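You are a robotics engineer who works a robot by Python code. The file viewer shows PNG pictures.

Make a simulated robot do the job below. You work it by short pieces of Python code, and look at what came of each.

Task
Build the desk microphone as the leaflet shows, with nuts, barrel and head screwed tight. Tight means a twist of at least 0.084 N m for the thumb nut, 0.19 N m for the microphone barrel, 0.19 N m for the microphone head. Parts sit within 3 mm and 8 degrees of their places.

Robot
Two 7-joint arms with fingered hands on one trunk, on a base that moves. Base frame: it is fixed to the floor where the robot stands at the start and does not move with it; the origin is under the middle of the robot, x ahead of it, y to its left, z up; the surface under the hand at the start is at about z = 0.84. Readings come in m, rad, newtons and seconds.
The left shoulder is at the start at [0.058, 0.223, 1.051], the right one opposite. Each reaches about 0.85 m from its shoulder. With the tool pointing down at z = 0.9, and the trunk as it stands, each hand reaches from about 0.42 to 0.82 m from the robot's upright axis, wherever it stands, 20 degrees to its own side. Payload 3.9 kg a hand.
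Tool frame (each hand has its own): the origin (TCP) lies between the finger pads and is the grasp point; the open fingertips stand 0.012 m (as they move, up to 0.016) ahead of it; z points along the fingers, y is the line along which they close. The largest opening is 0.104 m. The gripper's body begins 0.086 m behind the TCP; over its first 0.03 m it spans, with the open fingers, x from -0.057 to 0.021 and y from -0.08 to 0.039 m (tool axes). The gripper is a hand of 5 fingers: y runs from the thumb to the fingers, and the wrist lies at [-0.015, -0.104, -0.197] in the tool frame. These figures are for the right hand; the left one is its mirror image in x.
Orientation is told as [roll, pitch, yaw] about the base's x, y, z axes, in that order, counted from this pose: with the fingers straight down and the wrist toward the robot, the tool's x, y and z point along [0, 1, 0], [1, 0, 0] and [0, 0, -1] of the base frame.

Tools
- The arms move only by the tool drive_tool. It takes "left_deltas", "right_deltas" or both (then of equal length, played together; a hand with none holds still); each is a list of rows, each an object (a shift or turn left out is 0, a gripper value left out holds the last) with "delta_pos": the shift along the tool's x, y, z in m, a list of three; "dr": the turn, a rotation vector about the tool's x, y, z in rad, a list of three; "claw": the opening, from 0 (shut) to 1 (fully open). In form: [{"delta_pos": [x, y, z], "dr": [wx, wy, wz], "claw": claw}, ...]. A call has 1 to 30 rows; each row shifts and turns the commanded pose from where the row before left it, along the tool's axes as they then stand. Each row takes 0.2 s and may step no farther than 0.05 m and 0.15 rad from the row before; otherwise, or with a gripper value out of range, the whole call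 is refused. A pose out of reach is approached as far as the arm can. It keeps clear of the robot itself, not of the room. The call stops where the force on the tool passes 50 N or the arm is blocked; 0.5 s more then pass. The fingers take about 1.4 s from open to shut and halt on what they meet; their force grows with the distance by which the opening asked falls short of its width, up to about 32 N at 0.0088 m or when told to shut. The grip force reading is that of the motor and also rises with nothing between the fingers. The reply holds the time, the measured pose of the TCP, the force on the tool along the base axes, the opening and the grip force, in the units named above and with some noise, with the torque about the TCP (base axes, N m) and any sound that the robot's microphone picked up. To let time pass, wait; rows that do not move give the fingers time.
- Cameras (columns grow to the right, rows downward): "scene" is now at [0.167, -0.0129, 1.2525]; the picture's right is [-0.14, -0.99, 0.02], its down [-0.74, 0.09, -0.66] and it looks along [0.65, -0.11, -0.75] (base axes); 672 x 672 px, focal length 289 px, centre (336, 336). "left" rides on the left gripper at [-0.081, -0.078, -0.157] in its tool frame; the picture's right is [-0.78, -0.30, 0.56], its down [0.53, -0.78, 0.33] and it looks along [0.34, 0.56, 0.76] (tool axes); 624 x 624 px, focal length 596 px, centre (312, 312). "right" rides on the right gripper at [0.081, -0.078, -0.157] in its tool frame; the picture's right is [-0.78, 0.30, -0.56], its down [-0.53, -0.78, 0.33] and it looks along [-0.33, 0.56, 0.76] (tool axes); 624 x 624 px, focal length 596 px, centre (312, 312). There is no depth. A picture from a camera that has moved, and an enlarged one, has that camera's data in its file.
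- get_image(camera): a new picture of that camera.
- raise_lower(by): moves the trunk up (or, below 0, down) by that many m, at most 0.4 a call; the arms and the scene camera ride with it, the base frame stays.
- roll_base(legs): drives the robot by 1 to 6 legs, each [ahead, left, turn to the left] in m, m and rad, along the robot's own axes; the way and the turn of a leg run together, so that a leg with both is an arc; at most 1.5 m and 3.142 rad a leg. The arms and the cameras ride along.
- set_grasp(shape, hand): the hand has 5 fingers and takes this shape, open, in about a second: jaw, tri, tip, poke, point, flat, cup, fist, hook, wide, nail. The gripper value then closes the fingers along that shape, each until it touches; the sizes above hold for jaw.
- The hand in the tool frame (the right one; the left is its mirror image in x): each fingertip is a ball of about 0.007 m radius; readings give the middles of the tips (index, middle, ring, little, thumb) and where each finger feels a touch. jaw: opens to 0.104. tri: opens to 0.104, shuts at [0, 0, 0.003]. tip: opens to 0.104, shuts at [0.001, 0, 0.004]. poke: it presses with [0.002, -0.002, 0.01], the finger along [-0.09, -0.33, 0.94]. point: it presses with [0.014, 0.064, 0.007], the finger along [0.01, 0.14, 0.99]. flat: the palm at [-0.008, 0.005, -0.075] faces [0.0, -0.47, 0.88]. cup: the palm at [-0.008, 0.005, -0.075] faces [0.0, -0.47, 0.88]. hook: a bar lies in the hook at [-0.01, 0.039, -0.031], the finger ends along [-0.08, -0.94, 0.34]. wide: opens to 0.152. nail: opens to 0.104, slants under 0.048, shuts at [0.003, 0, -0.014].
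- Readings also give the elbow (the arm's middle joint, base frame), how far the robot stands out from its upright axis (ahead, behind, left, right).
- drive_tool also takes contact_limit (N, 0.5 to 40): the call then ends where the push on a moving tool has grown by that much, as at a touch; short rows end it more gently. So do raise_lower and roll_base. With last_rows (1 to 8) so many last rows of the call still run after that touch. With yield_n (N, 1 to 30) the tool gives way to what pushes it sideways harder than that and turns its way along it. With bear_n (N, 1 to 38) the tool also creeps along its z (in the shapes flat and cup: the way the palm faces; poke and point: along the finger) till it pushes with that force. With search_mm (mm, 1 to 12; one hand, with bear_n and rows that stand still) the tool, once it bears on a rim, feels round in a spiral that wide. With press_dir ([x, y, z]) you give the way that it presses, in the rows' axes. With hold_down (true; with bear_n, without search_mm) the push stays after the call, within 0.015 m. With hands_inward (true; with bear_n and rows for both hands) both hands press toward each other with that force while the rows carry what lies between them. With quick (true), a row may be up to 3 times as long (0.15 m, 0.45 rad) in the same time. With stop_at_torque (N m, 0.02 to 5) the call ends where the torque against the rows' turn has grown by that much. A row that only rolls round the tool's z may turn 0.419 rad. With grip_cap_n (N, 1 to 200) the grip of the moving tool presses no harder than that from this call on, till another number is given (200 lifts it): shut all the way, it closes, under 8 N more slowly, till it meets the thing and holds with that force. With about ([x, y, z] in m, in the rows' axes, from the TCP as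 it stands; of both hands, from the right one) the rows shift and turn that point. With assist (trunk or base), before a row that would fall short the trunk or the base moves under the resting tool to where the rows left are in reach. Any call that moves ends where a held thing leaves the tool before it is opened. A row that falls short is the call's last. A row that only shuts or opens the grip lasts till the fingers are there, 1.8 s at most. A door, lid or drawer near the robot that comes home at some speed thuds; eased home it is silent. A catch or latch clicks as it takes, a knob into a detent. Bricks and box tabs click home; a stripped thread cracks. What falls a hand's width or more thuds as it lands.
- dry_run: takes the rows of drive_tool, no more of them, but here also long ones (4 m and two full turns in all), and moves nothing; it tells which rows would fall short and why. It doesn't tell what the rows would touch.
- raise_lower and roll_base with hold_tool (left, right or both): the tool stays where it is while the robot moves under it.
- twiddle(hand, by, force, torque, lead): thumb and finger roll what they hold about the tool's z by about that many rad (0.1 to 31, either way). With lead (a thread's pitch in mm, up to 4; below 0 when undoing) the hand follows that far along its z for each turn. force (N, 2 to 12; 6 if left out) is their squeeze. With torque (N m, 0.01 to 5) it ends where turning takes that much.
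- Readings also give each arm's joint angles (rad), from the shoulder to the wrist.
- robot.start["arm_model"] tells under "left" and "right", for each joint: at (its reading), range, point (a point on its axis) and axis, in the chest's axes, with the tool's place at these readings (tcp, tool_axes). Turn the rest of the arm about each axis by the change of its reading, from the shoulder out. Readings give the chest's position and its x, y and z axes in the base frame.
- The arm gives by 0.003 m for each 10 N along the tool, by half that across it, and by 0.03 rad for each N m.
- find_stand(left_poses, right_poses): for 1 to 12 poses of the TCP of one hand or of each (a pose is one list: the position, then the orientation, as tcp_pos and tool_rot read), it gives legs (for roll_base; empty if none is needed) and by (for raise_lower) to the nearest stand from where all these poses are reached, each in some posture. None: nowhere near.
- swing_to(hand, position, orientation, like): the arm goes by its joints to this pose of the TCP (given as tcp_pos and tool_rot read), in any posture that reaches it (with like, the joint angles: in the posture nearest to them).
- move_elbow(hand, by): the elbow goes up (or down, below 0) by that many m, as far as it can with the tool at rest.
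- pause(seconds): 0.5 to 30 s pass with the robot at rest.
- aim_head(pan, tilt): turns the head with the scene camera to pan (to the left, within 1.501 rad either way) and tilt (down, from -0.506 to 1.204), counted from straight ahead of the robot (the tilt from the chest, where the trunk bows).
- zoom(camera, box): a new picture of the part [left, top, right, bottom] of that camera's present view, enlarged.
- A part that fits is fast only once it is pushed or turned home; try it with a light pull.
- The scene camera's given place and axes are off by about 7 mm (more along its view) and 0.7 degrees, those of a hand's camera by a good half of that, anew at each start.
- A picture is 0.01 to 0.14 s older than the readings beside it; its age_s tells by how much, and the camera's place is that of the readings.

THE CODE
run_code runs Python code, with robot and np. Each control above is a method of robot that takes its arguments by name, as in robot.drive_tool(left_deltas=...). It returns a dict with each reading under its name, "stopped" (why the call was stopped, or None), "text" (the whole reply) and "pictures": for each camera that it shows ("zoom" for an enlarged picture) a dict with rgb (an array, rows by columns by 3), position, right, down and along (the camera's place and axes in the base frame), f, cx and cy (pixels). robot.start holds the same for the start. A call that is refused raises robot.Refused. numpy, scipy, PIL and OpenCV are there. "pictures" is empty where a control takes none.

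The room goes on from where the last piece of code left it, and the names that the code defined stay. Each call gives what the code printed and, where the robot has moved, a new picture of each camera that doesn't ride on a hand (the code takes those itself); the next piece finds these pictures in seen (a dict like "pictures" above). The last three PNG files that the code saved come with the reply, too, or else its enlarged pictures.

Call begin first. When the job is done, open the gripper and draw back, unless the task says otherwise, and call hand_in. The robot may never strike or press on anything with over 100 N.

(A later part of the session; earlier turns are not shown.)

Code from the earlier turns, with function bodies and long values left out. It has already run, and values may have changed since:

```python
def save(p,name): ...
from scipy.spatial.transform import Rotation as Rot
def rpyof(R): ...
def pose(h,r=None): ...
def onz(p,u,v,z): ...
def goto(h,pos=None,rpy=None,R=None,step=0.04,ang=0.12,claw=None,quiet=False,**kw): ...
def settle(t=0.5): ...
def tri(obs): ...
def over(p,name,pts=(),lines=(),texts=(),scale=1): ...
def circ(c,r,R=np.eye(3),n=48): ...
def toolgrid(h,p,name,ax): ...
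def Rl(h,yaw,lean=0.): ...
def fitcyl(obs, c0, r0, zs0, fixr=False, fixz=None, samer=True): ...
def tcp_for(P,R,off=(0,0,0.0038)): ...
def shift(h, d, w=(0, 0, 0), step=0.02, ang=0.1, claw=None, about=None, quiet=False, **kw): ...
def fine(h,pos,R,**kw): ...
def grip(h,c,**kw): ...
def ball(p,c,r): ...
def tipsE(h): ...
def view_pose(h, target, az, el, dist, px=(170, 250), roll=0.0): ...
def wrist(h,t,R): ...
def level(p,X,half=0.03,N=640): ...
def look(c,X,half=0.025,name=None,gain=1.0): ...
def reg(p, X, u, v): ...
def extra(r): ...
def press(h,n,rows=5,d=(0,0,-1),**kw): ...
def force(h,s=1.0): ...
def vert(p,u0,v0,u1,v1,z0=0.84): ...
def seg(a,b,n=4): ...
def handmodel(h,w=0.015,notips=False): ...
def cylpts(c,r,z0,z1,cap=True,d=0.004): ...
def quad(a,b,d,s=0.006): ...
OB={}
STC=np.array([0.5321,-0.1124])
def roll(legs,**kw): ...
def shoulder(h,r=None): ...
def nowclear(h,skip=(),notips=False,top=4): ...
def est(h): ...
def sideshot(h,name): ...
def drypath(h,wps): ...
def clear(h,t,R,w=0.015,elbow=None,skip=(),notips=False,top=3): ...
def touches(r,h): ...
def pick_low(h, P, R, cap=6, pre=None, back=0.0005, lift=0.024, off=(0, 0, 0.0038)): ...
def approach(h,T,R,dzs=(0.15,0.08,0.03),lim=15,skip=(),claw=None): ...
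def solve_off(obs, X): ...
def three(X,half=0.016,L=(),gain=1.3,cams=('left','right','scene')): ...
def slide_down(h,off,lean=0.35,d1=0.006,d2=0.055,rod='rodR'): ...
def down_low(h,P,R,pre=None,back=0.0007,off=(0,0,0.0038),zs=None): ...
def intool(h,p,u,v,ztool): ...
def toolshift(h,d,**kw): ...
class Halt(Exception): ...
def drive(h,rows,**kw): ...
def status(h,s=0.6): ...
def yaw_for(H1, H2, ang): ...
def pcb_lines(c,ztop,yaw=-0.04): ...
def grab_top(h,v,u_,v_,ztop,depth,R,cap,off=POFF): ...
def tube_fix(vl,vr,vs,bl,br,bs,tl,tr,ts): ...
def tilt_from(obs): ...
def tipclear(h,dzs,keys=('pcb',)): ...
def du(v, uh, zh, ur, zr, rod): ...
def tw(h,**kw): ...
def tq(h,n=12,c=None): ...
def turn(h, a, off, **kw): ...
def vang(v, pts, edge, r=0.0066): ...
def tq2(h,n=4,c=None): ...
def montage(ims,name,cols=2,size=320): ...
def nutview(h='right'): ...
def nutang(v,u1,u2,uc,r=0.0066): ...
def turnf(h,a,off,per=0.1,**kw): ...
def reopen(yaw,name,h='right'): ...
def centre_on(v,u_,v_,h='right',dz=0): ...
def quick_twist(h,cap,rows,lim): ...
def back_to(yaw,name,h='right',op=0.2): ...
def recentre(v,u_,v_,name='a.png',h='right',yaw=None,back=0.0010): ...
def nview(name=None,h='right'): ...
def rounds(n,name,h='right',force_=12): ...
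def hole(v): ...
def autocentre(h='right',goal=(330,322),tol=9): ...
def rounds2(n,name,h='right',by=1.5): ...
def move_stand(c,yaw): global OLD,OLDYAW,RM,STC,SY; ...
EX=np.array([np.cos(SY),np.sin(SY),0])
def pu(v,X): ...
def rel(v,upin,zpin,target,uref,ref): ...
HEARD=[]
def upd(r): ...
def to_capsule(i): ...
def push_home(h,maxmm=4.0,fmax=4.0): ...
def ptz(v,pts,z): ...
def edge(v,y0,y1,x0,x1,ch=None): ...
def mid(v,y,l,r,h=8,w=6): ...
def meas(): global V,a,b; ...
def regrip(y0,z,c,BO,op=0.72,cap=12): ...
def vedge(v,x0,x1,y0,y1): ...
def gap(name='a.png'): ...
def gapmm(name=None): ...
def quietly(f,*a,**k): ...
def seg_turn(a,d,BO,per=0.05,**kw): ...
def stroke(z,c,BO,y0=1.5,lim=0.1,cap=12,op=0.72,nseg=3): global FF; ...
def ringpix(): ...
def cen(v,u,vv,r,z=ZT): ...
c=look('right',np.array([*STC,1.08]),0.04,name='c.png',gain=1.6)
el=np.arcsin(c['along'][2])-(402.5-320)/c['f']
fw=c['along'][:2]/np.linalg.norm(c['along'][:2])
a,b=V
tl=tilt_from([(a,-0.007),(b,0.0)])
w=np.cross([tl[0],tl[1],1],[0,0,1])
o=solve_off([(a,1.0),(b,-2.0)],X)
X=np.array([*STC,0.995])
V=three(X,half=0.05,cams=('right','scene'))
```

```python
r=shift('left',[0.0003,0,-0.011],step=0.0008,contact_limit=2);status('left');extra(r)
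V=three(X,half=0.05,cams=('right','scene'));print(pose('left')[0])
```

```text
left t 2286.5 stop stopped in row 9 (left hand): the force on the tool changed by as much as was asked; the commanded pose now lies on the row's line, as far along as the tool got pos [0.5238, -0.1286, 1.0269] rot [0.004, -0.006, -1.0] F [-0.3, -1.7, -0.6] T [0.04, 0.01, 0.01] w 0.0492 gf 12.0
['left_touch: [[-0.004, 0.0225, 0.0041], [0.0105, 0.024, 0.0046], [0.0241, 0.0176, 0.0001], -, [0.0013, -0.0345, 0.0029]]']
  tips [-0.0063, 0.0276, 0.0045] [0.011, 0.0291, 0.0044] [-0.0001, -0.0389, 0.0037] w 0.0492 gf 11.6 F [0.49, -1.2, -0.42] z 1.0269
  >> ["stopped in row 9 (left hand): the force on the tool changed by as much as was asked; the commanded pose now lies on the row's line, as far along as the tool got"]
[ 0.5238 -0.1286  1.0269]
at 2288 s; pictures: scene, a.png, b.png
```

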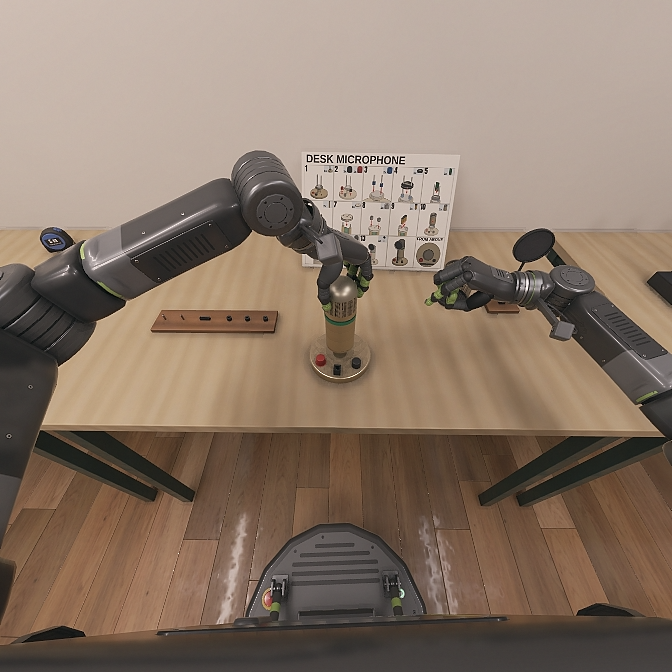

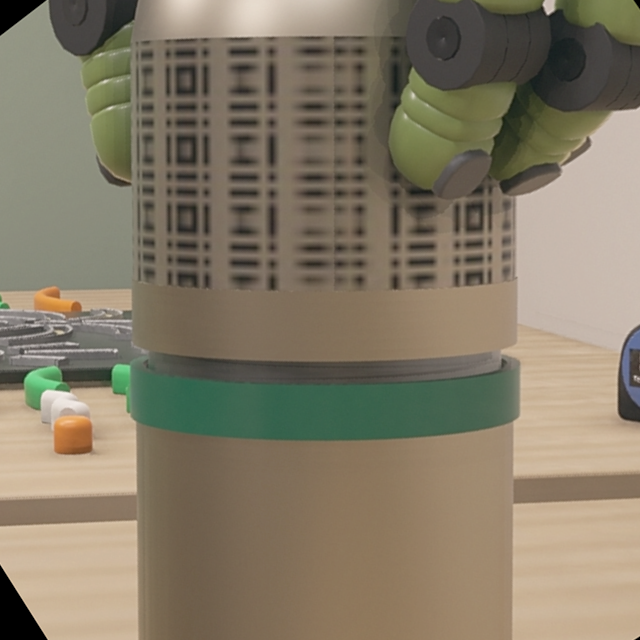

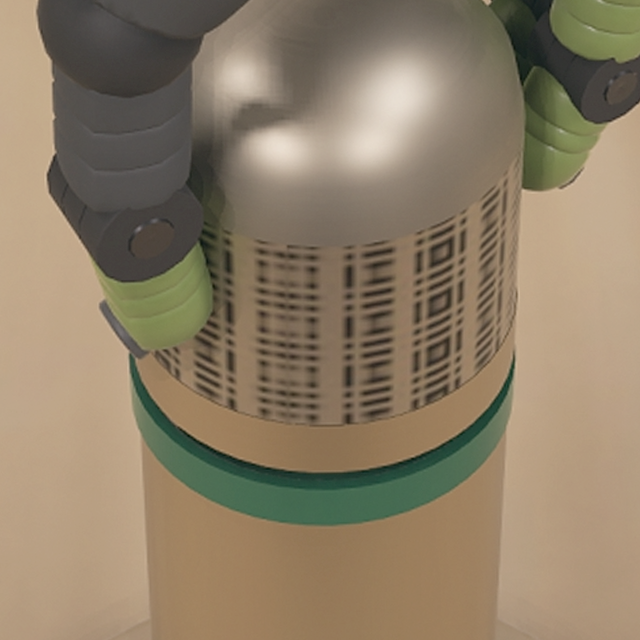

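```python
def seg_turn(a,d,BO,per=0.05,h='right',**kw):
    t,R=pose(h);n=int(np.ceil(abs(a)/per-1e-6));ax=R.T@np.array([0,0,-1.]);rows=[]
    Q=Rot.from_rotvec(ax*a/n).as_matrix();Rk=R.copy()
    for i in range(n):
        rows.append({'dr':[float(x) for x in ax*a/n],'delta_pos':[float(x) for x in Rk.T@(np.asarray(d)/n)]});Rk=Rk@Q
    return drive(h,rows,about=[float(x) for x in BO],**kw)
BH=np.array([0.005,-0.005,0])
t,R=pose('left');AX=(t+R@BH)[:2];print(AX)
def hgap(name=None):
    v=look('right',np.array([*STC,0.988]),0.035,gain=1.3)
    if name: save(v,name)
    im=v['rgb'][:,300:345].astype(float).mean(1)
    gr=im[:,1]-im[:,0];y1=250+int(np.argmax(gr[250:450]>12))
    wm=im[:,0]-im[:,2];hi=np.median(wm[y1-75:y1-45]);seg=wm[y1-45:y1-1];lo=min(seg.min(),hi*0.35)
    g=np.clip((hi-seg)/(hi-lo),0,1);return round(float((g>0.5).sum()+1)*0.1,2),y1
print(hgap('g0.png'))
e=np.array([0,-0.0002,-0.0008])
for k in range(2):
    r=seg_turn(0.25,e,BH,h='left',stop_at_torque=0.12);T,F=tq('left',2,BH)
    e=np.clip((F-[0,0,1.0])/7000,-0.0005,0.0005)
    if r['stopped']: print(r['stopped']);break
print(hgap('g1.png'))
```

```text
[ 0.5253 -0.1217]
(3.1, 348)
  F [-0.18  0.48  0.64] T [0.04  0.005 0.045] sd [0.    0.005 0.005] about axis 0.042 yaw -1.248 gf 12.3 w 0.0487
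  F [-1.25  0.68  0.22] T [ 0.01   0.01  -0.015] sd [0.    0.01  0.005] about axis -0.025 yaw -1.499 gf 12.4 w 0.0486
(3.0, 348)
at 2292 s; pictures: scene, g0.png, g1.png
```

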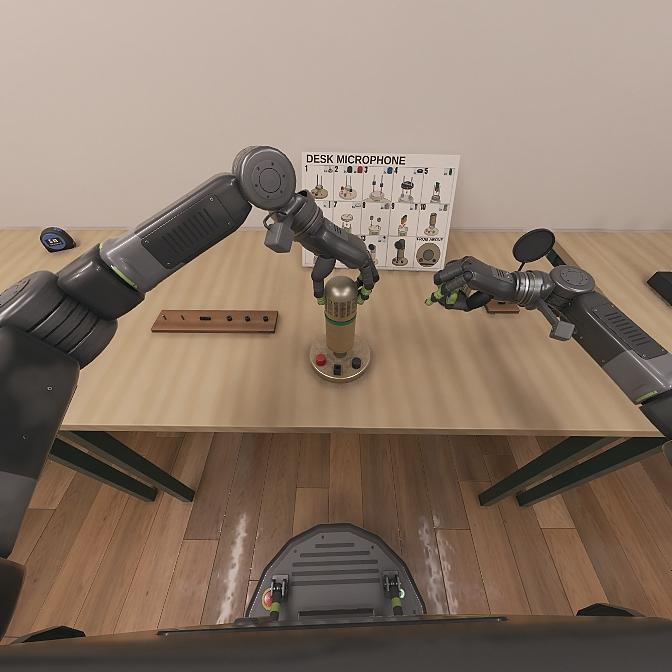

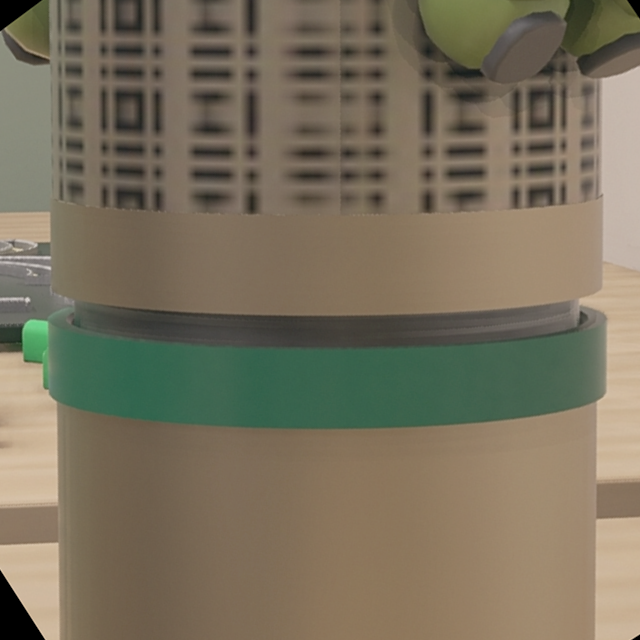

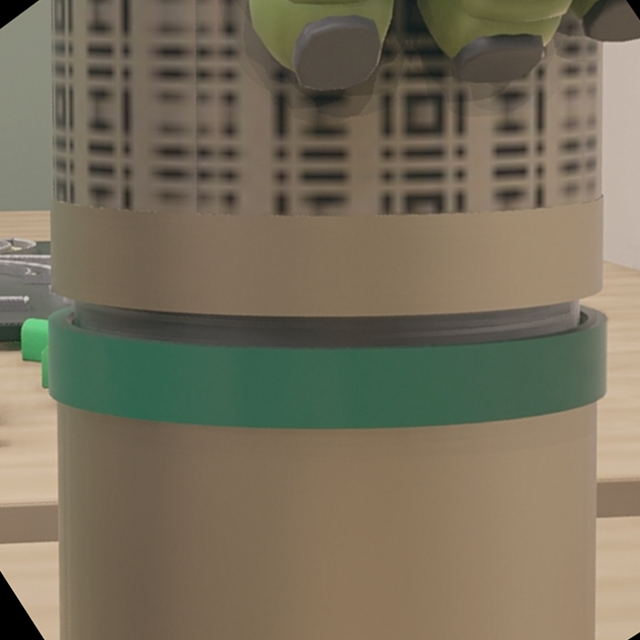

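```python
def regripL(y0,z,c,BO,op=0.8,cap=12):
    h='left';grip(h,op)
    t,R=pose(h);yw=rpyof(R)[2]
    turnf(h,yw-y0,BO,per=0.15)
    R1=Rl(h,y0)
    goto(h,np.array([c[0],c[1],z])-R1@BO,R=R1,quiet=True);settle()
    t,R=pose(h);print('   axis before grip',(t+R@BO).round(4))
    grip(h,0.0,grip_cap_n=cap);status(h)
FL=np.array([[0,0,-0.0006],[0,0,-0.0002],[0,0,-0.0002]])
def strokeL(z,c,BO,y0=-0.3,lim=0.1,cap=12,learn=True):
    global FL
    quietly(regripL,y0,z,c,BO,0.8,cap)
    out=[];T,F=quietly(tq,'left',1,BO);out.append(F.round(1).tolist())
    e=np.clip((F-[0,0,1.0])/7000,-0.0005,0.0005)
    for k in range(3):
        r=seg_turn(0.4,FL[k]+e,BO,h='left',stop_at_torque=lim)
        T,F=quietly(tq,'left',1,BO)
        out.append((F.round(1).tolist(),round(float(T),3)))
        if r['stopped']: print(out,'STOP',r['stopped'],r['left_tool_rot']);return False
        e=np.clip((F-[0,0,1.0])/7000,-0.0005,0.0005)
        if learn: FL[k]+=0.4*e
    print(out,'elbow',r['left_elbow']);return True
ZH=1.026
regripL(-0.3,ZH,AX,BH)
e=np.zeros(3)
for k in range(3):
    r=seg_turn(0.4,FL[k]+e,BH,h='left',stop_at_torque=0.12);T,F=tq('left',1,BH)
    e=np.clip((F-[0,0,1.0])/7000,-0.0005,0.0005)
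    if r['stopped']: print(r['stopped']);break
print(hgap('g1.png'))
```

```text
left t 2294.0 stop None pos [0.5224, -0.1267, 1.0257] rot [0.003, -0.003, -1.499] F [0.3, 0.6, 0.2] T [0.01, 0.04, -0.02] w 0.0824 gf 0.1
['left_fingertips: [[-0.0063, 0.0494, 0.003], [0.0103, 0.0494, 0.0036], [0.0277, 0.0486, 0.0006], [0.0439, 0.0488, -0.0148], [-0.001, -0.0503, 0.0023]]']
left t 2296.0 stop None pos [0.5279, -0.1277, 1.0256] rot [-0.004, -0.005, -0.3] F [0.2, -0.4, -0.4] T [-0.03, 0.01, 0.01] w 0.0824 gf 0.1
   axis before grip [ 0.5266 -0.1204  1.0263]
left t 2299.3 stop None pos [0.5301, -0.1271, 1.0263] rot [0.007, -0.001, -0.3] F [0.3, -0.5, 1.0] T [0.02, -0.01, -0.01] w 0.0481 gf 12.1
['left_fingertips: [[-0.0065, 0.0268, 0.0039], [0.0115, 0.0286, 0.0041], [0.0281, 0.0223, 0.0002], [0.0436, 0.0243, -0.0118], [-0.0007, -0.0392, 0.0032]]', 'left_touch: [[-0.0052, 0.0229, 0.0043], [0.0105, 0.0239, 0.0039], [0.0243, 0.0182, 0.0011], -, [0.0013, -0.0344, 0.0032]]']
['left_touch: [[-0.0049, 0.0231, 0.0045], [0.0104, 0.0237, 0.0042], [0.0254, 0.0171, 0.0005], -, [0.0011, -0.0336, 0.0031]]']
  tips [-0.0065, 0.0268, 0.0039] [0.0115, 0.0286, 0.0041] [-0.0007, -0.0392, 0.0032] w 0.0479 gf 11.8 F [0.69, -0.74, 0.33] z 1.0262
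  F [-0.18  0.01  0.55] T [-0.03  0.01  0.02] sd [0. 0. 0.] about axis 0.019 yaw -0.698 gf 11.6 w 0.0476
  F [-0.63  0.28  0.45] T [-0.02  0.03  0.03] sd [0. 0. 0.] about axis 0.025 yaw -1.097 gf 11.8 w 0.0482
  F [0.54 0.82 0.28] T [-0.02 -0.02  0.04] sd [0. 0. 0.] about axis 0.039 yaw -1.5 gf 11.5 w 0.0482
(2.9, 348)
at 2307 s; pictures: scene, g1.png
```

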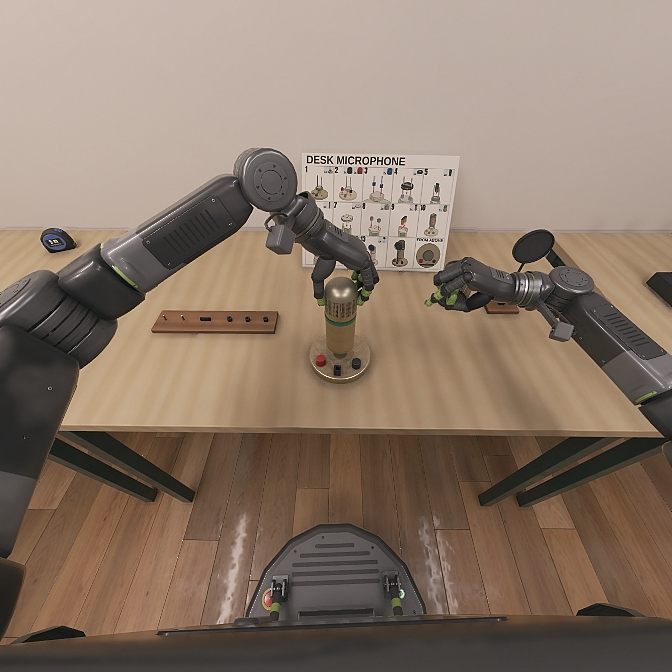

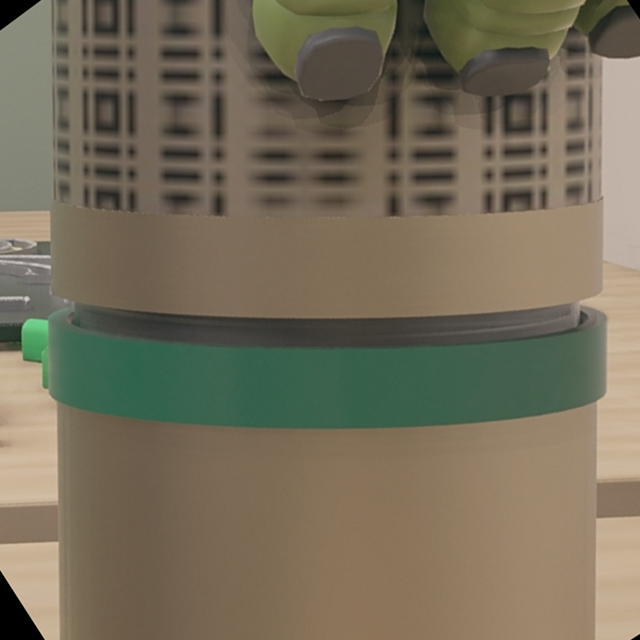

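```python
for i in range(6):
    g=hgap()[0]
    ok=strokeL(ZH-0.003+g/1000,AX,BH,lim=0.09);print('gap',hgap())
    if not ok: break
hgap('g1.png')
```

```text
[[0.8, -0.4, 0.3], ([0.3, 0.4, 2.7], 0.022), ([-0.4, 0.3, 0.4], 0.047), ([2.3, 0.8, 0.1], 0.029)] elbow [0.3696, 0.2238, 1.1305]
gap (2.6, 347)
[[1.2, 0.0, -0.1], ([-0.3, 0.1, 0.4], 0.038), ([0.3, 0.7, 0.4], 0.011), ([0.5, 1.2, 0.4], 0.037)] elbow [0.3693, 0.224, 1.1339]
gap (2.4, 347)
[[0.4, -0.6, 0.2], ([-2.4, 1.0, 0.6], 0.044), ([-1.6, 0.9, 0.7], 0.037), ([-1.0, 3.4, 0.8], 0.039)] elbow [0.3718, 0.2288, 1.1439]
gap (2.3, 352)
[[-0.6, -0.1, 0.1], ([-1.9, 0.5, 1.0], 0.037), ([-3.1, 2.6, 2.6], 0.044), ([-2.2, 2.6, 2.5], 0.057)] elbow [0.3676, 0.2285, 1.1419]
gap (2.1, 352)
[[-0.9, 0.2, -0.1], ([-1.3, 0.9, 0.3], 0.041), ([1.2, 1.0, 1.1], 0.036), ([1.7, 0.6, 0.3], 0.066)] elbow [0.3668, 0.2259, 1.1431]
gap (1.9, 351)
[[1.3, -0.2, 0.2], ([0.6, -0.2, 0.5], 0.044), ([-0.4, 0.7, 0.1], 0.076), ([-0.7, -0.6, 0.6], 0.009)] elbow [0.3708, 0.2292, 1.1461]
gap (1.7, 351)
at 2401 s; pictures: scene, g1.png
```

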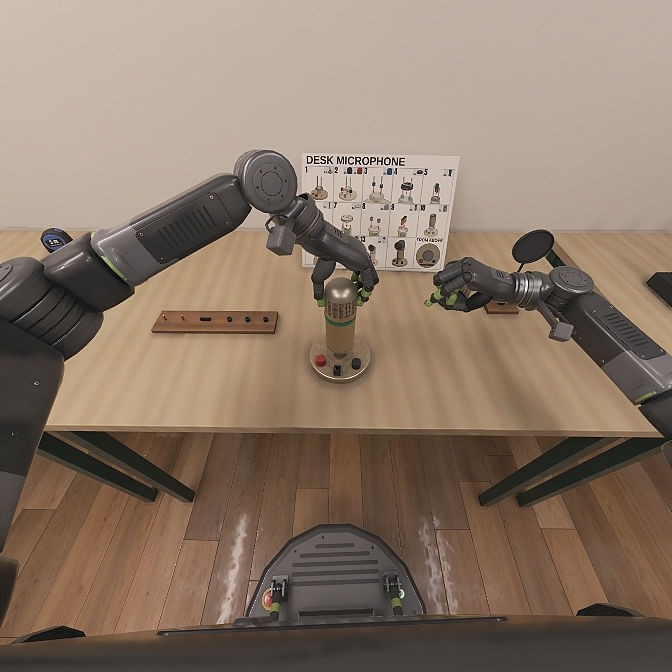

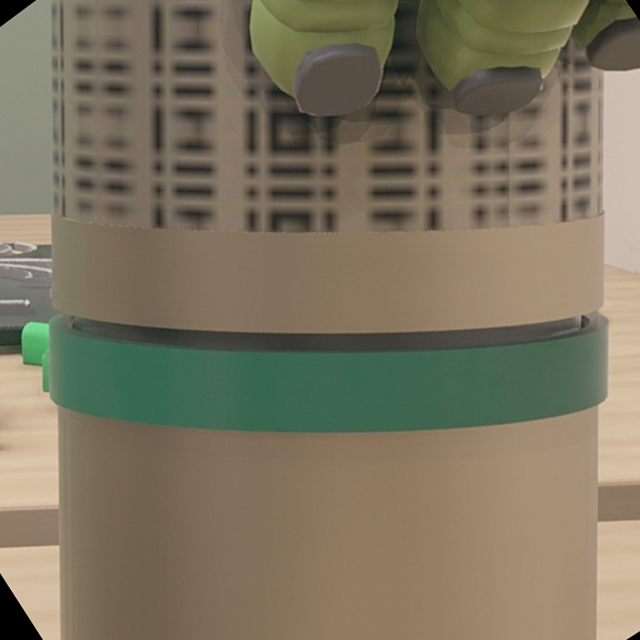

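```python
for i in range(7):
    g=hgap()[0]
    ok=strokeL(ZH-0.003+min(max(g,0.3),2)/1000,AX,BH,lim=0.09);print('gap',hgap())
    if not ok: break
hgap('g1.png')
```

```text
[[0.7, 0.3, 0.4], ([-0.6, 0.7, 1.1], -0.024), ([2.7, 1.1, 0.1], -0.004), ([1.0, 1.1, 2.6], 0.02)] elbow [0.3702, 0.2285, 1.1501]
gap (1.5, 351)
[[-0.0, -0.4, 0.3], ([2.4, -0.2, 0.8], 0.027), ([-0.7, 0.6, 0.3], 0.054), ([-0.3, -2.5, 0.1], 0.03)] elbow [0.3692, 0.231, 1.1533]
gap (1.4, 351)
[[0.8, -0.1, 0.1], ([1.3, 0.5, 1.1], 0.009), ([-0.9, 0.1, 0.8], 0.024), ([-1.3, 1.9, 3.1], 0.054)] elbow [0.3688, 0.2288, 1.1557]
gap (1.2, 352)
[[1.2, -0.4, 0.6], ([-0.7, 0.8, 3.1], 0.026), ([-1.2, 1.4, 0.3], 0.079), ([-1.7, 1.9, 0.7], 0.022)] elbow [0.3706, 0.2308, 1.1588]
gap (1.0, 352)
[[-0.9, -0.0, 0.2], ([-0.7, 0.3, 0.4], 0.025), ([-1.7, 0.8, 3.1], 0.057), ([-1.1, 1.4, 2.7], -0.002)] elbow [0.3678, 0.2331, 1.1626]
gap (0.8, 355)
[[1.6, -0.9, 0.2], ([1.0, -2.5, -0.1], 0.015), ([-3.0, -0.8, 2.2], 0.021), ([-1.1, -1.9, 2.5], 0.043)] elbow [0.3686, 0.2318, 1.163]
gap (0.6, 349)
[[0.7, -0.4, 0.1], ([-1.4, 0.3, 0.9], 0.041), ([-2.2, 1.6, 1.3], 0.041), ([-1.2, 2.4, -0.0], 0.032)] elbow [0.3695, 0.2328, 1.1655]
gap (0.4, 349)
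at 2508 s; pictures: scene, g1.png
```

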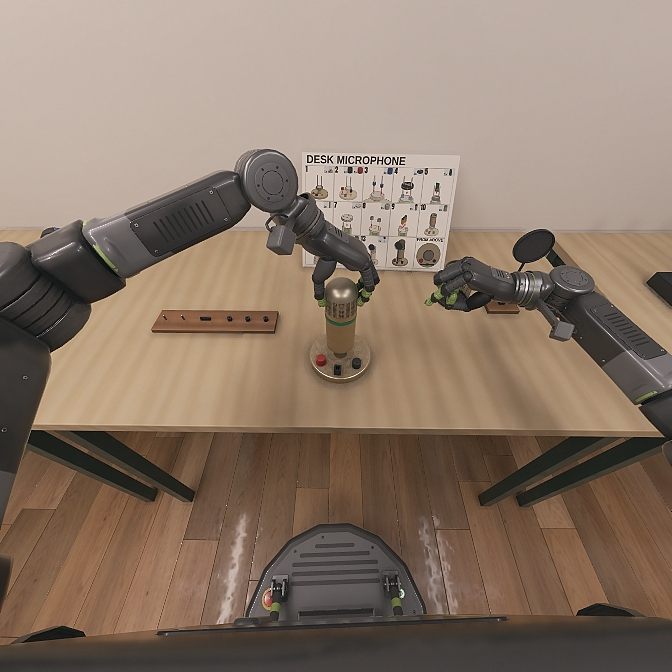

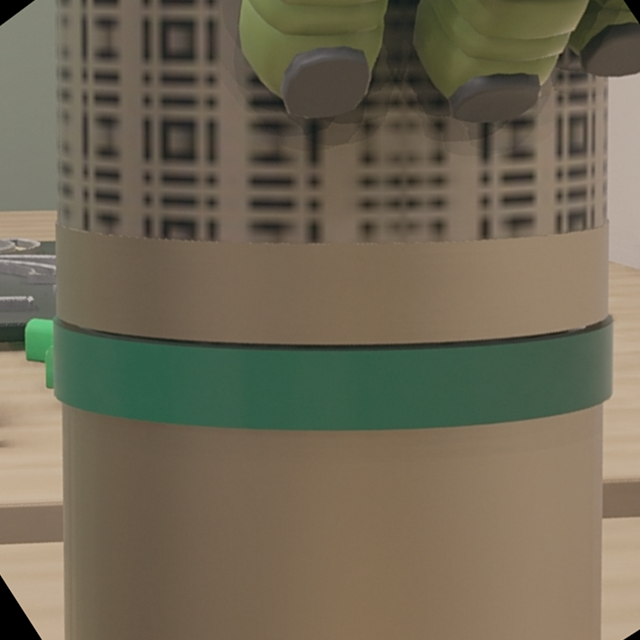

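```python
ok=strokeL(ZH-0.0027,AX,BH,lim=0.09);print('gap',hgap())
v0=look('right',np.array([*STC,0.875]),0.08,name='a.png',gain=1.3)
quietly(regripL,-0.4,ZH-0.0028,AX,BH,0.8,20)
status('left')
for i in range(5):
    T,F=tq('left',1,BH)
    if F[2]>3.5: break
    shift('left',[F[0]/8000,F[1]/8000,-0.001],quiet=True)
r=seg_turn(0.06,[0,0,0],BH,per=0.02,h='left',stop_at_torque=0.18);T,F=tq('left',3,BH)
if T<0.1:
  for k in range(5):
    r=seg_turn(0.18,np.clip((F-[0,0,4])/7000,-0.0005,0.0005),BH,per=0.025,h='left',stop_at_torque=0.08)
    T,F=tq('left',3,BH)
    if r['stopped'] or T>0.11: print(r['stopped']);break
print(hgap('g1.png'))
```

```text
[[0.5, -0.6, -0.3], ([-1.2, -0.2, 0.3], 0.062), ([-0.2, 0.2, 1.2], -0.022), ([0.6, 0.4, 0.7], 0.061)] elbow [0.3688, 0.2303, 1.1663]
gap (0.3, 350)
['left_touch: [[-0.0036, 0.0241, 0.0034], [0.0104, 0.0259, 0.0047], [0.0247, 0.0199, -0.0001], -, [0.0002, -0.0319, 0.0023]]']
  tips [-0.0053, 0.0284, 0.0039] [0.0106, 0.0308, 0.0042] [-0.0014, -0.0352, 0.0031] w 0.0464 gf 20.0 F [0.64, -0.71, 0.36] z 1.0226
  F [ 0.44 -1.1  -0.18] T [0.03 0.02 0.01] sd [0. 0. 0.] about axis 0.01 yaw -0.402 gf 20.5 w 0.0459
  F [ 0.15 -0.78  0.08] T [0.02 0.01 0.04] sd [0. 0. 0.] about axis 0.039 yaw -0.402 gf 19.9 w 0.0463
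  F [-0.25 -0.54  3.07] T [-0.01  0.05  0.01] sd [0. 0. 0.] about axis 0.007 yaw -0.402 gf 20.3 w 0.0464
  F [-0.73 -0.1   4.42] T [0.03 0.   0.07] sd [0. 0. 0.] about axis 0.065 yaw -0.402 gf 20.2 w 0.0465
  F [-0.7  -0.1   4.34] T [0.06  0.037 0.05 ] sd [0.022 0.026 0.036] about axis 0.045 yaw -0.46 gf 20.2 w 0.0466
  F [-0.64  0.21  1.11] T [0.033 0.037 0.08 ] sd [0.012 0.005 0.016] about axis 0.076 yaw -0.615 gf 19.8 w 0.0463
stopped in row 8 (left hand): the torque grew by the amount asked; the commanded pose is now the measured one
(0.3, 350)
at 2541 s; pictures: scene, a.png, g1.png
```

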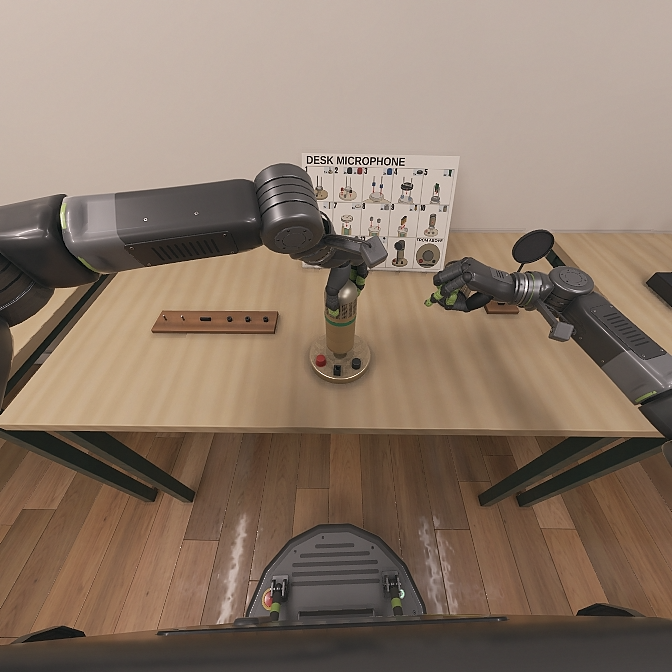

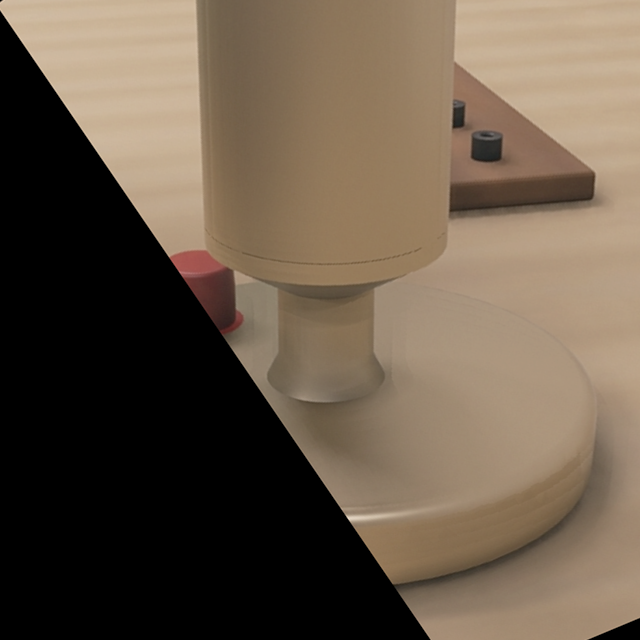

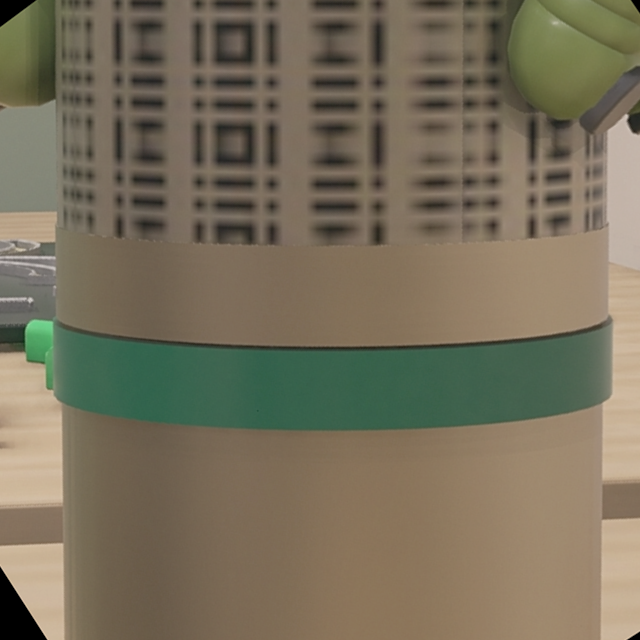

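```python
v0=look('scene',np.array([*STC,0.87]),0.08,name='a.png',gain=1.3)
for i in range(6):
    shift('left',[F[0]/8000,F[1]/8000,-0.0012],quiet=True)
    T,F=tq('left',2,BH)
    if F[2]>6.5: break
for k in range(14):
    if T>0.25: break
    r=seg_turn(0.03,[0,0,0],BH,per=0.01,h='left')
    T,F=tq('left',4,BH)
v1=look('scene',np.array([*STC,0.87]),0.08,name='b.png',gain=1.3)
print(hgap('g1.png'),HEARD[-1])
```

```text
F [-0.68  0.01  2.36] T [0.02  0.    0.085] sd [0.03  0.02  0.045] about axis 0.08 yaw -0.615 gf 20.1 w 0.0463
  F [-1.04  0.65  4.24] T [0.02  0.015 0.115] sd [0.02  0.015 0.015] about axis 0.109 yaw -0.614 gf 20.6 w 0.0463
  F [-0.88 -0.97  5.7 ] T [0.05  0.015 0.11 ] sd [0.03  0.015 0.02 ] about axis 0.103 yaw -0.614 gf 19.4 w 0.0463
  F [-1.23  0.86  8.82] T [0.09  0.04  0.125] sd [0.01  0.03  0.025] about axis 0.117 yaw -0.614 gf 19.5 w 0.0463
  F [-1.63  1.33  8.1 ] T [0.038 0.035 0.15 ] sd [0.013 0.011 0.029] about axis 0.14 yaw -0.641 gf 20.3 w 0.045
  F [-1.    0.    7.53] T [0.028 0.022 0.162] sd [0.008 0.022 0.015] about axis 0.155 yaw -0.668 gf 20.2 w 0.0446
  F [-1.15  0.67  8.98] T [0.053 0.062 0.175] sd [0.011 0.025 0.027] about axis 0.167 yaw -0.698 gf 19.3 w 0.0446
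  F [-1.34  2.04  9.38] T [0.035 0.025 0.2  ] sd [0.011 0.005 0.016] about axis 0.191 yaw -0.728 gf 20.1 w 0.0447
  F [-1.36  1.82  8.13] T [0.065 0.028 0.225] sd [0.005 0.015 0.011] about axis 0.216 yaw -0.759 gf 19.6 w 0.0447
  F [-1.43  1.72  7.75] T [0.045 0.028 0.245] sd [0.011 0.013 0.022] about axis 0.235 yaw -0.787 gf 19.7 w 0.0447
  F [-1.52  1.5   9.01] T [0.068 0.038 0.262] sd [0.011 0.015 0.023] about axis 0.251 yaw -0.814 gf 20.0 w 0.045
(0.3, 355) (1669.9, 'heard: snap')
at 2567 s; pictures: scene, a.png, b.png, g1.png
```

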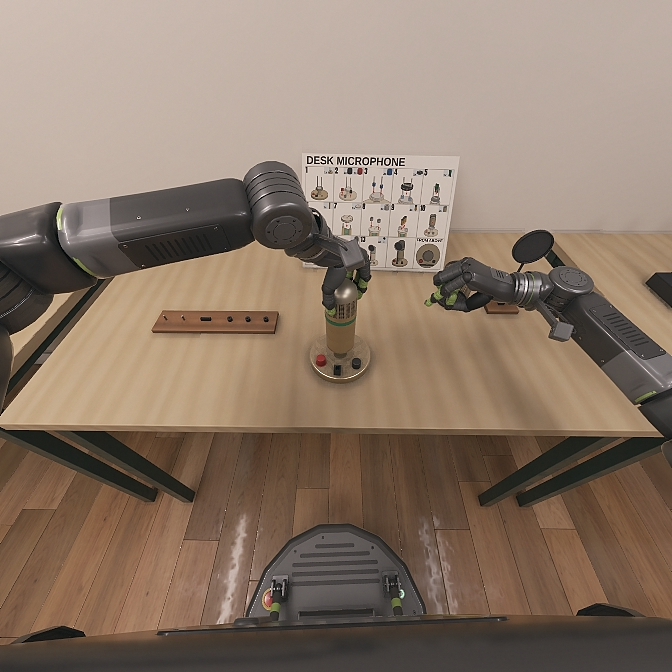

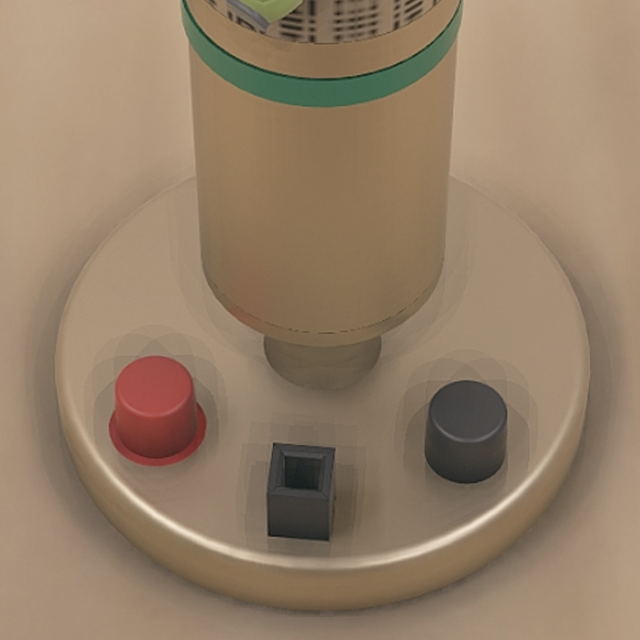

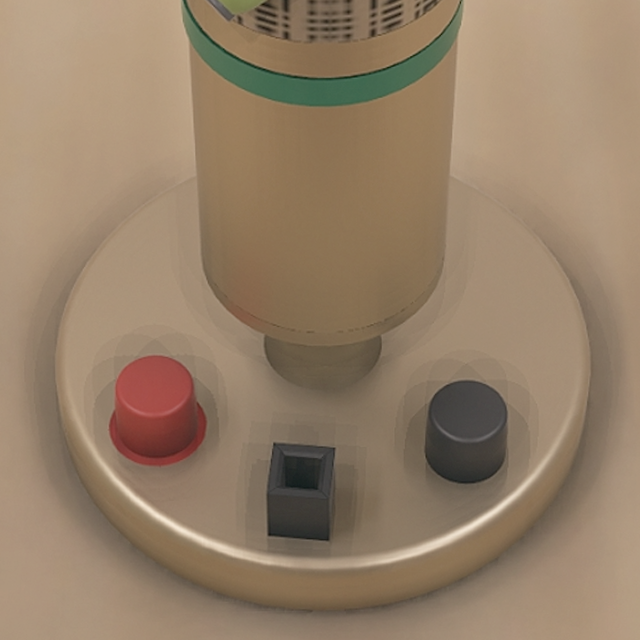

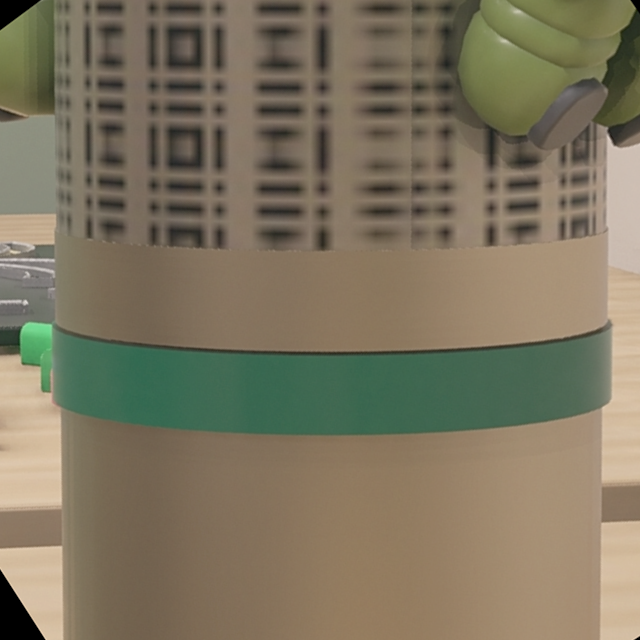

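```python
for k in range(4):
    if T>0.285: break
    r=seg_turn(0.025,[0,0,0],BH,per=0.01,h='left')
    T,F=tq('left',8,BH)
seg_turn(-0.015,[0,0,0.002],BH,per=0.005,h='left');tq('left',2,BH)
grip('left',0.85)
shift('left',[0,0,0.08],step=0.015)
v1=look('scene',np.array([*STC,0.87]),0.08,name='b.png',gain=1.3)
a=look('right',np.array([*STC,0.97]),0.12,name='a.png',gain=1.3)
print(HEARD[-1])
```

```text
F [-1.34  1.41  7.62] T [0.052 0.031 0.276] sd [0.011 0.021 0.023] about axis 0.266 yaw -0.837 gf 19.8 w 0.045
  F [-1.66  1.74  8.85] T [ 0.048 -0.014  0.302] sd [0.023 0.021 0.016] about axis 0.29 yaw -0.862 gf 20.4 w 0.0447
  F [-3.02  1.53  4.38] T [-0.01  -0.01   0.225] sd [0.    0.01  0.005] about axis 0.203 yaw -0.857 gf 20.4 w 0.0447
left t 2581.3 stop None pos [0.5239, -0.1292, 1.0214] rot [0.0, 0.004, -0.855] F [-0.4, -0.7, -0.5] T [-0.04, -0.04, 0.01] w 0.0881 gf 0.0
['left_fingertips: [[-0.0061, 0.0507, 0.004], [0.0105, 0.0506, 0.0036], [0.0291, 0.0524, -0.0005], [0.0437, 0.0531, -0.0172], [0.0, -0.0517, 0.0034]]']
left t 2583.0 stop None pos [0.5228, -0.129, 1.0997] rot [-0.002, 0.003, -0.862] F [0.6, -1.0, -0.5] T [-0.02, -0.01, 0.02] w 0.088 gf 0.0
(1669.9, 'heard: snap')
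at 2583 s; pictures: scene, b.png, a.png
```

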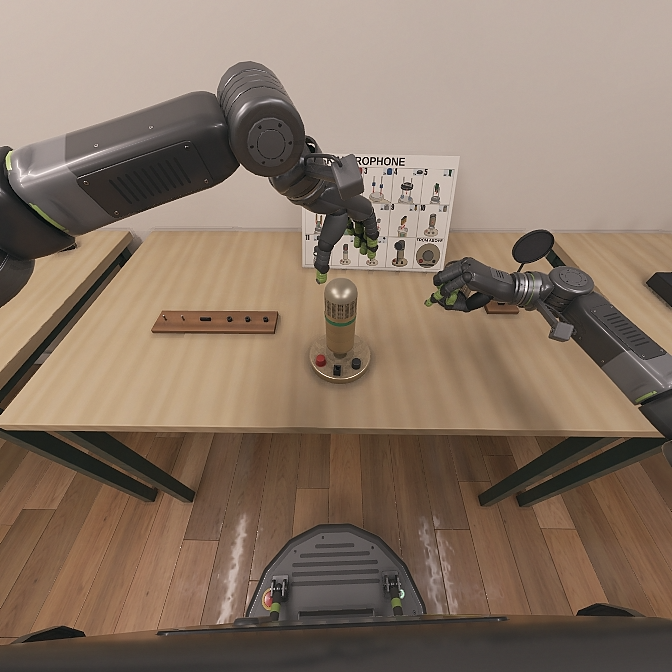

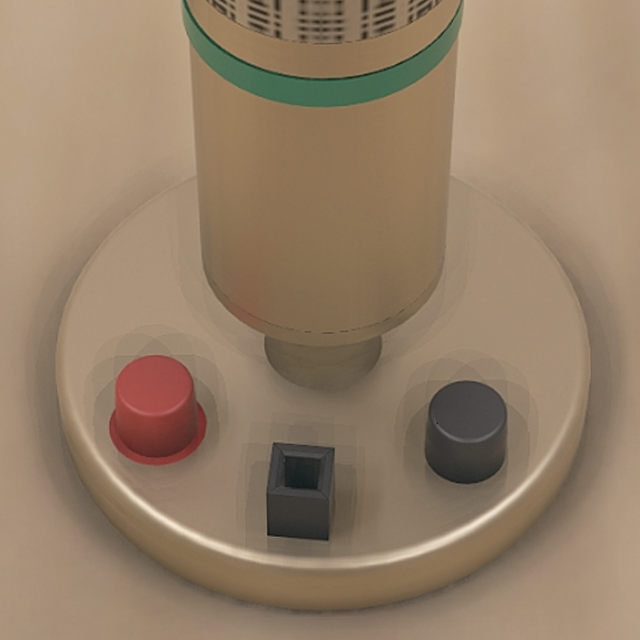

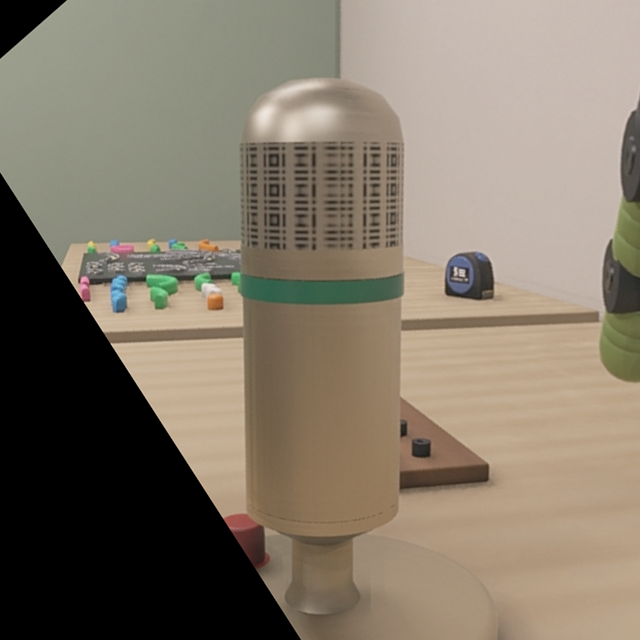

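```python
OB['mhead']=np.vstack([cylpts(STC,0.0305,0.985,1.035,cap=False)]+[circ([*STC,1.035+0.025*np.sin(q)],0.0305*np.cos(q)+1e-4,n=40) for q in np.linspace(0,np.pi/2,10)])
OB.pop('foam',None)
SK=np.array([*(STC-0.0516*EX[:2]),0.878]);print(SK,SY)
goto('left',[0.50,0.08,1.12],R=Rl('left',-0.9),quiet=True)
upd(robot.set_grasp(shape='poke',hand='left'))
tv,Rv=view_pose('left',[SK[0],SK[1],0.94],-1.45,0.16,0.36);print(tv,wrist('left',tv,Rv),clear('left',tv,Rv,top=4))
drypath('left',[(tv+[0,0,0.12],Rv),(tv,Rv)])
shift('right',[-0.02,0,0.13],step=0.03)
for lean in (0,0.3):
    Rp=Rl('right',0,lean);Rs=Rl('right',SY,lean)
    drypath('right',[(np.array([0.6,-0.5,1.15]),Rp),(np.array([0.684,-0.549,1.04]),Rp),(np.array([0.684,-0.549,1.09]),Rp),(np.array([0.5,-0.4,1.10]),Rp),(np.array([SK[0],SK[1],1.10]),Rs),(np.array([SK[0],SK[1],1.045]),Rs)])
```

```text
[ 0.4743 -0.1137  0.878 ] -0.135
[0.518  0.073  0.9474] [0.5271 0.2889 1.0035] [(98, 'rack'), (140, 'stand'), (141, 'body'), (144, 'mhead')]
every row is in reach
right t 2587.8 stop None pos [0.5232, -0.2938, 1.1234] rot [0.007, -0.906, 1.386] F [-0.3, 0.3, -0.8] T [0.01, 0.0, 0.03] w 0.0 gf 0.1
every row is in reach
every row is in reach
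at 2588 s; pictures: scene
```

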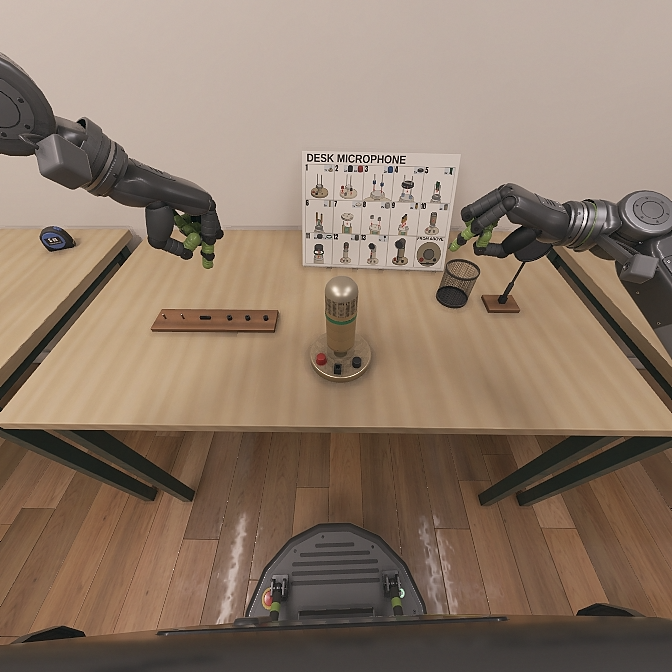

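```python
goto('left',tv+[0,0,0.12],R=Rv,ang=0.1,quiet=True);goto('left',tv,R=Rv,step=0.025);nowclear('left')
RP=Rl('right',0,0)
goto('right',[0.56,-0.47,1.16],R=RP,ang=0.1,quiet=True)
upd(robot.set_grasp(shape='tri',hand='right'))
goto('right',[0.684,-0.549,1.12],R=RP,step=0.025,claw=0.5);nowclear('right')
PC=np.array([0.684,-0.549,1.014])
Ryz=np.array([[0,0,1],[1,0,0],[0,1,0.]])
L=[circ(PC,0.045,Ryz),np.array([[0.684,-0.549,0.85],[0.684,-0.549,0.97]])]
V=three(np.array([0.684,-0.549,0.96]),half=0.13,cams=('right','scene','left'),L=L)
```

```text
left t 2592.7 stop None pos [0.5187, 0.0736, 0.9468] rot [-0.029, -0.825, -1.52] F [0.3, 0.7, 0.4] T [0.03, 0.02, -0.01] w 0.0001 gf 0.0
left clear [(97, 'rack'), (141, 'stand'), (147, 'body'), (150, 'mhead')] upper arm (347, 'rack') elbow [0.2358 0.3585 1.0113]
right t 2599.5 stop None pos [0.6825, -0.55, 1.1203] rot [-0.002, 0.003, -0.005] F [0.3, -0.4, -0.5] T [0.06, 0.01, -0.03] w 0.0524 gf 0.0
right clear [(55, 'pop'), (191, 'cup'), (248, 'leaflet'), (255, 'popblock')] upper arm (321, 'pop') elbow [ 0.3048 -0.5416  1.1881]
at 2600 s; pictures: scene, a.png, b.png, c.png
```

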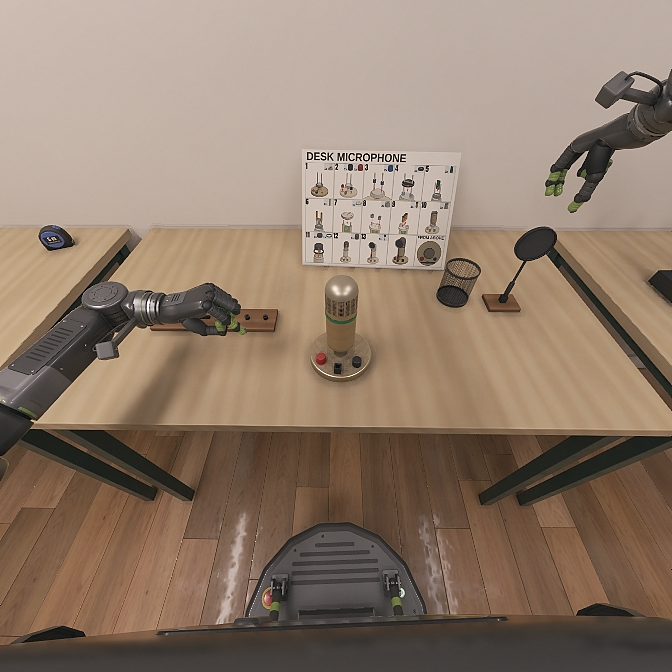

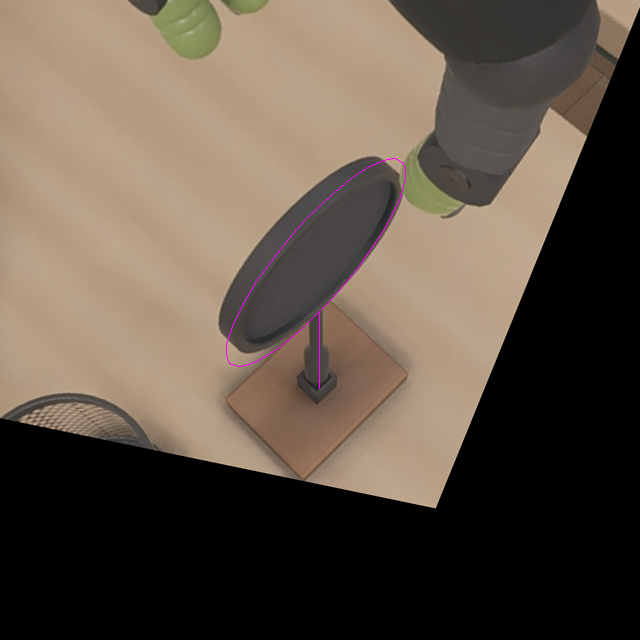

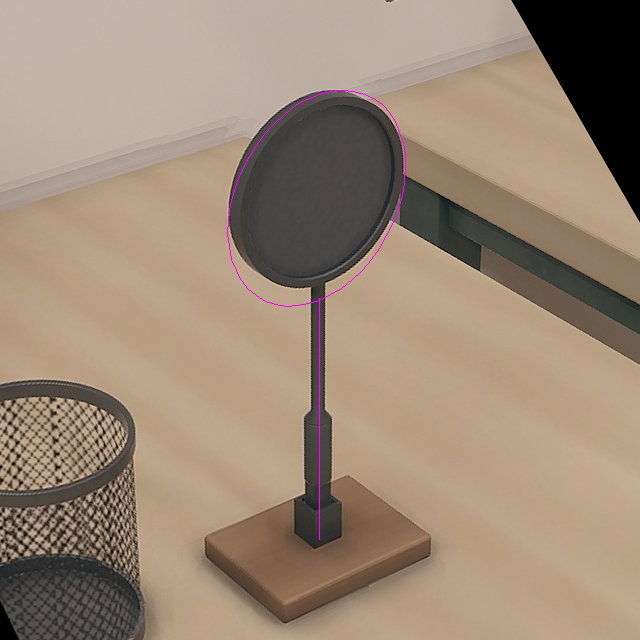

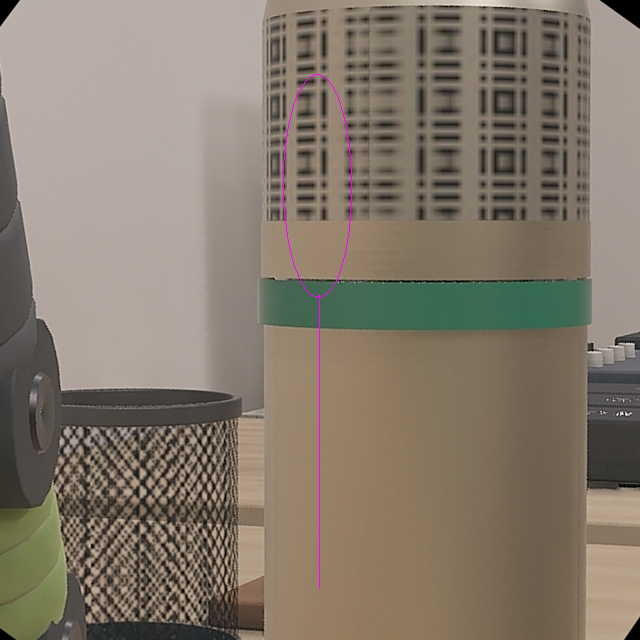

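```python
a,b,c=V
for (u1,v1),(u2,v2) in (((227,400),(204,540)),((303,478),(283,605)),((409,376),(432,538))):
    print(tri([(a,u1,v1),(b,u2,v2)]), onz(a,u1,v1,0.85).round(4), onz(b,u2,v2,0.85).round(4))
a=look('right',np.array([0.684,-0.549,1.017]),0.05,gain=1.8);b=look('scene',np.array([0.684,-0.549,1.017]),0.05,gain=1.8)
def disc_lines(C,yaw,r=0.041,th=0.008):
    n=np.array([np.cos(yaw),np.sin(yaw),0]);e=np.array([-np.sin(yaw),np.cos(yaw),0]);M=np.stack([e,[0,0,1],n],1)
    return [circ(C+s*n*th/2,r,M,n=64) for s in (-1,1)]
L=disc_lines(np.array([0.686,-0.549,1.0175]),-0.03)
over(a,'a.png',lines=L);over(b,'b.png',lines=L)
c=look('scene',np.array([0.684,-0.549,0.875]),0.035,name='c.png',gain=1.8)
```

```text
(array([ 0.7166, -0.511 ,  0.8492]), array([0.32, 0.32])) [ 0.7162 -0.5112  0.85  ] [ 0.716  -0.5102  0.85  ]
(array([ 0.6586, -0.5085,  0.8501]), array([0.07, 0.07])) [ 0.6585 -0.5085  0.85  ] [ 0.6587 -0.5085  0.85  ]
(array([ 0.6537, -0.5866,  0.8509]), array([0.22, 0.22])) [ 0.6539 -0.5867  0.85  ] [ 0.6545 -0.5877  0.85  ]
at 2600 s; pictures: a.png, b.png, c.png
```

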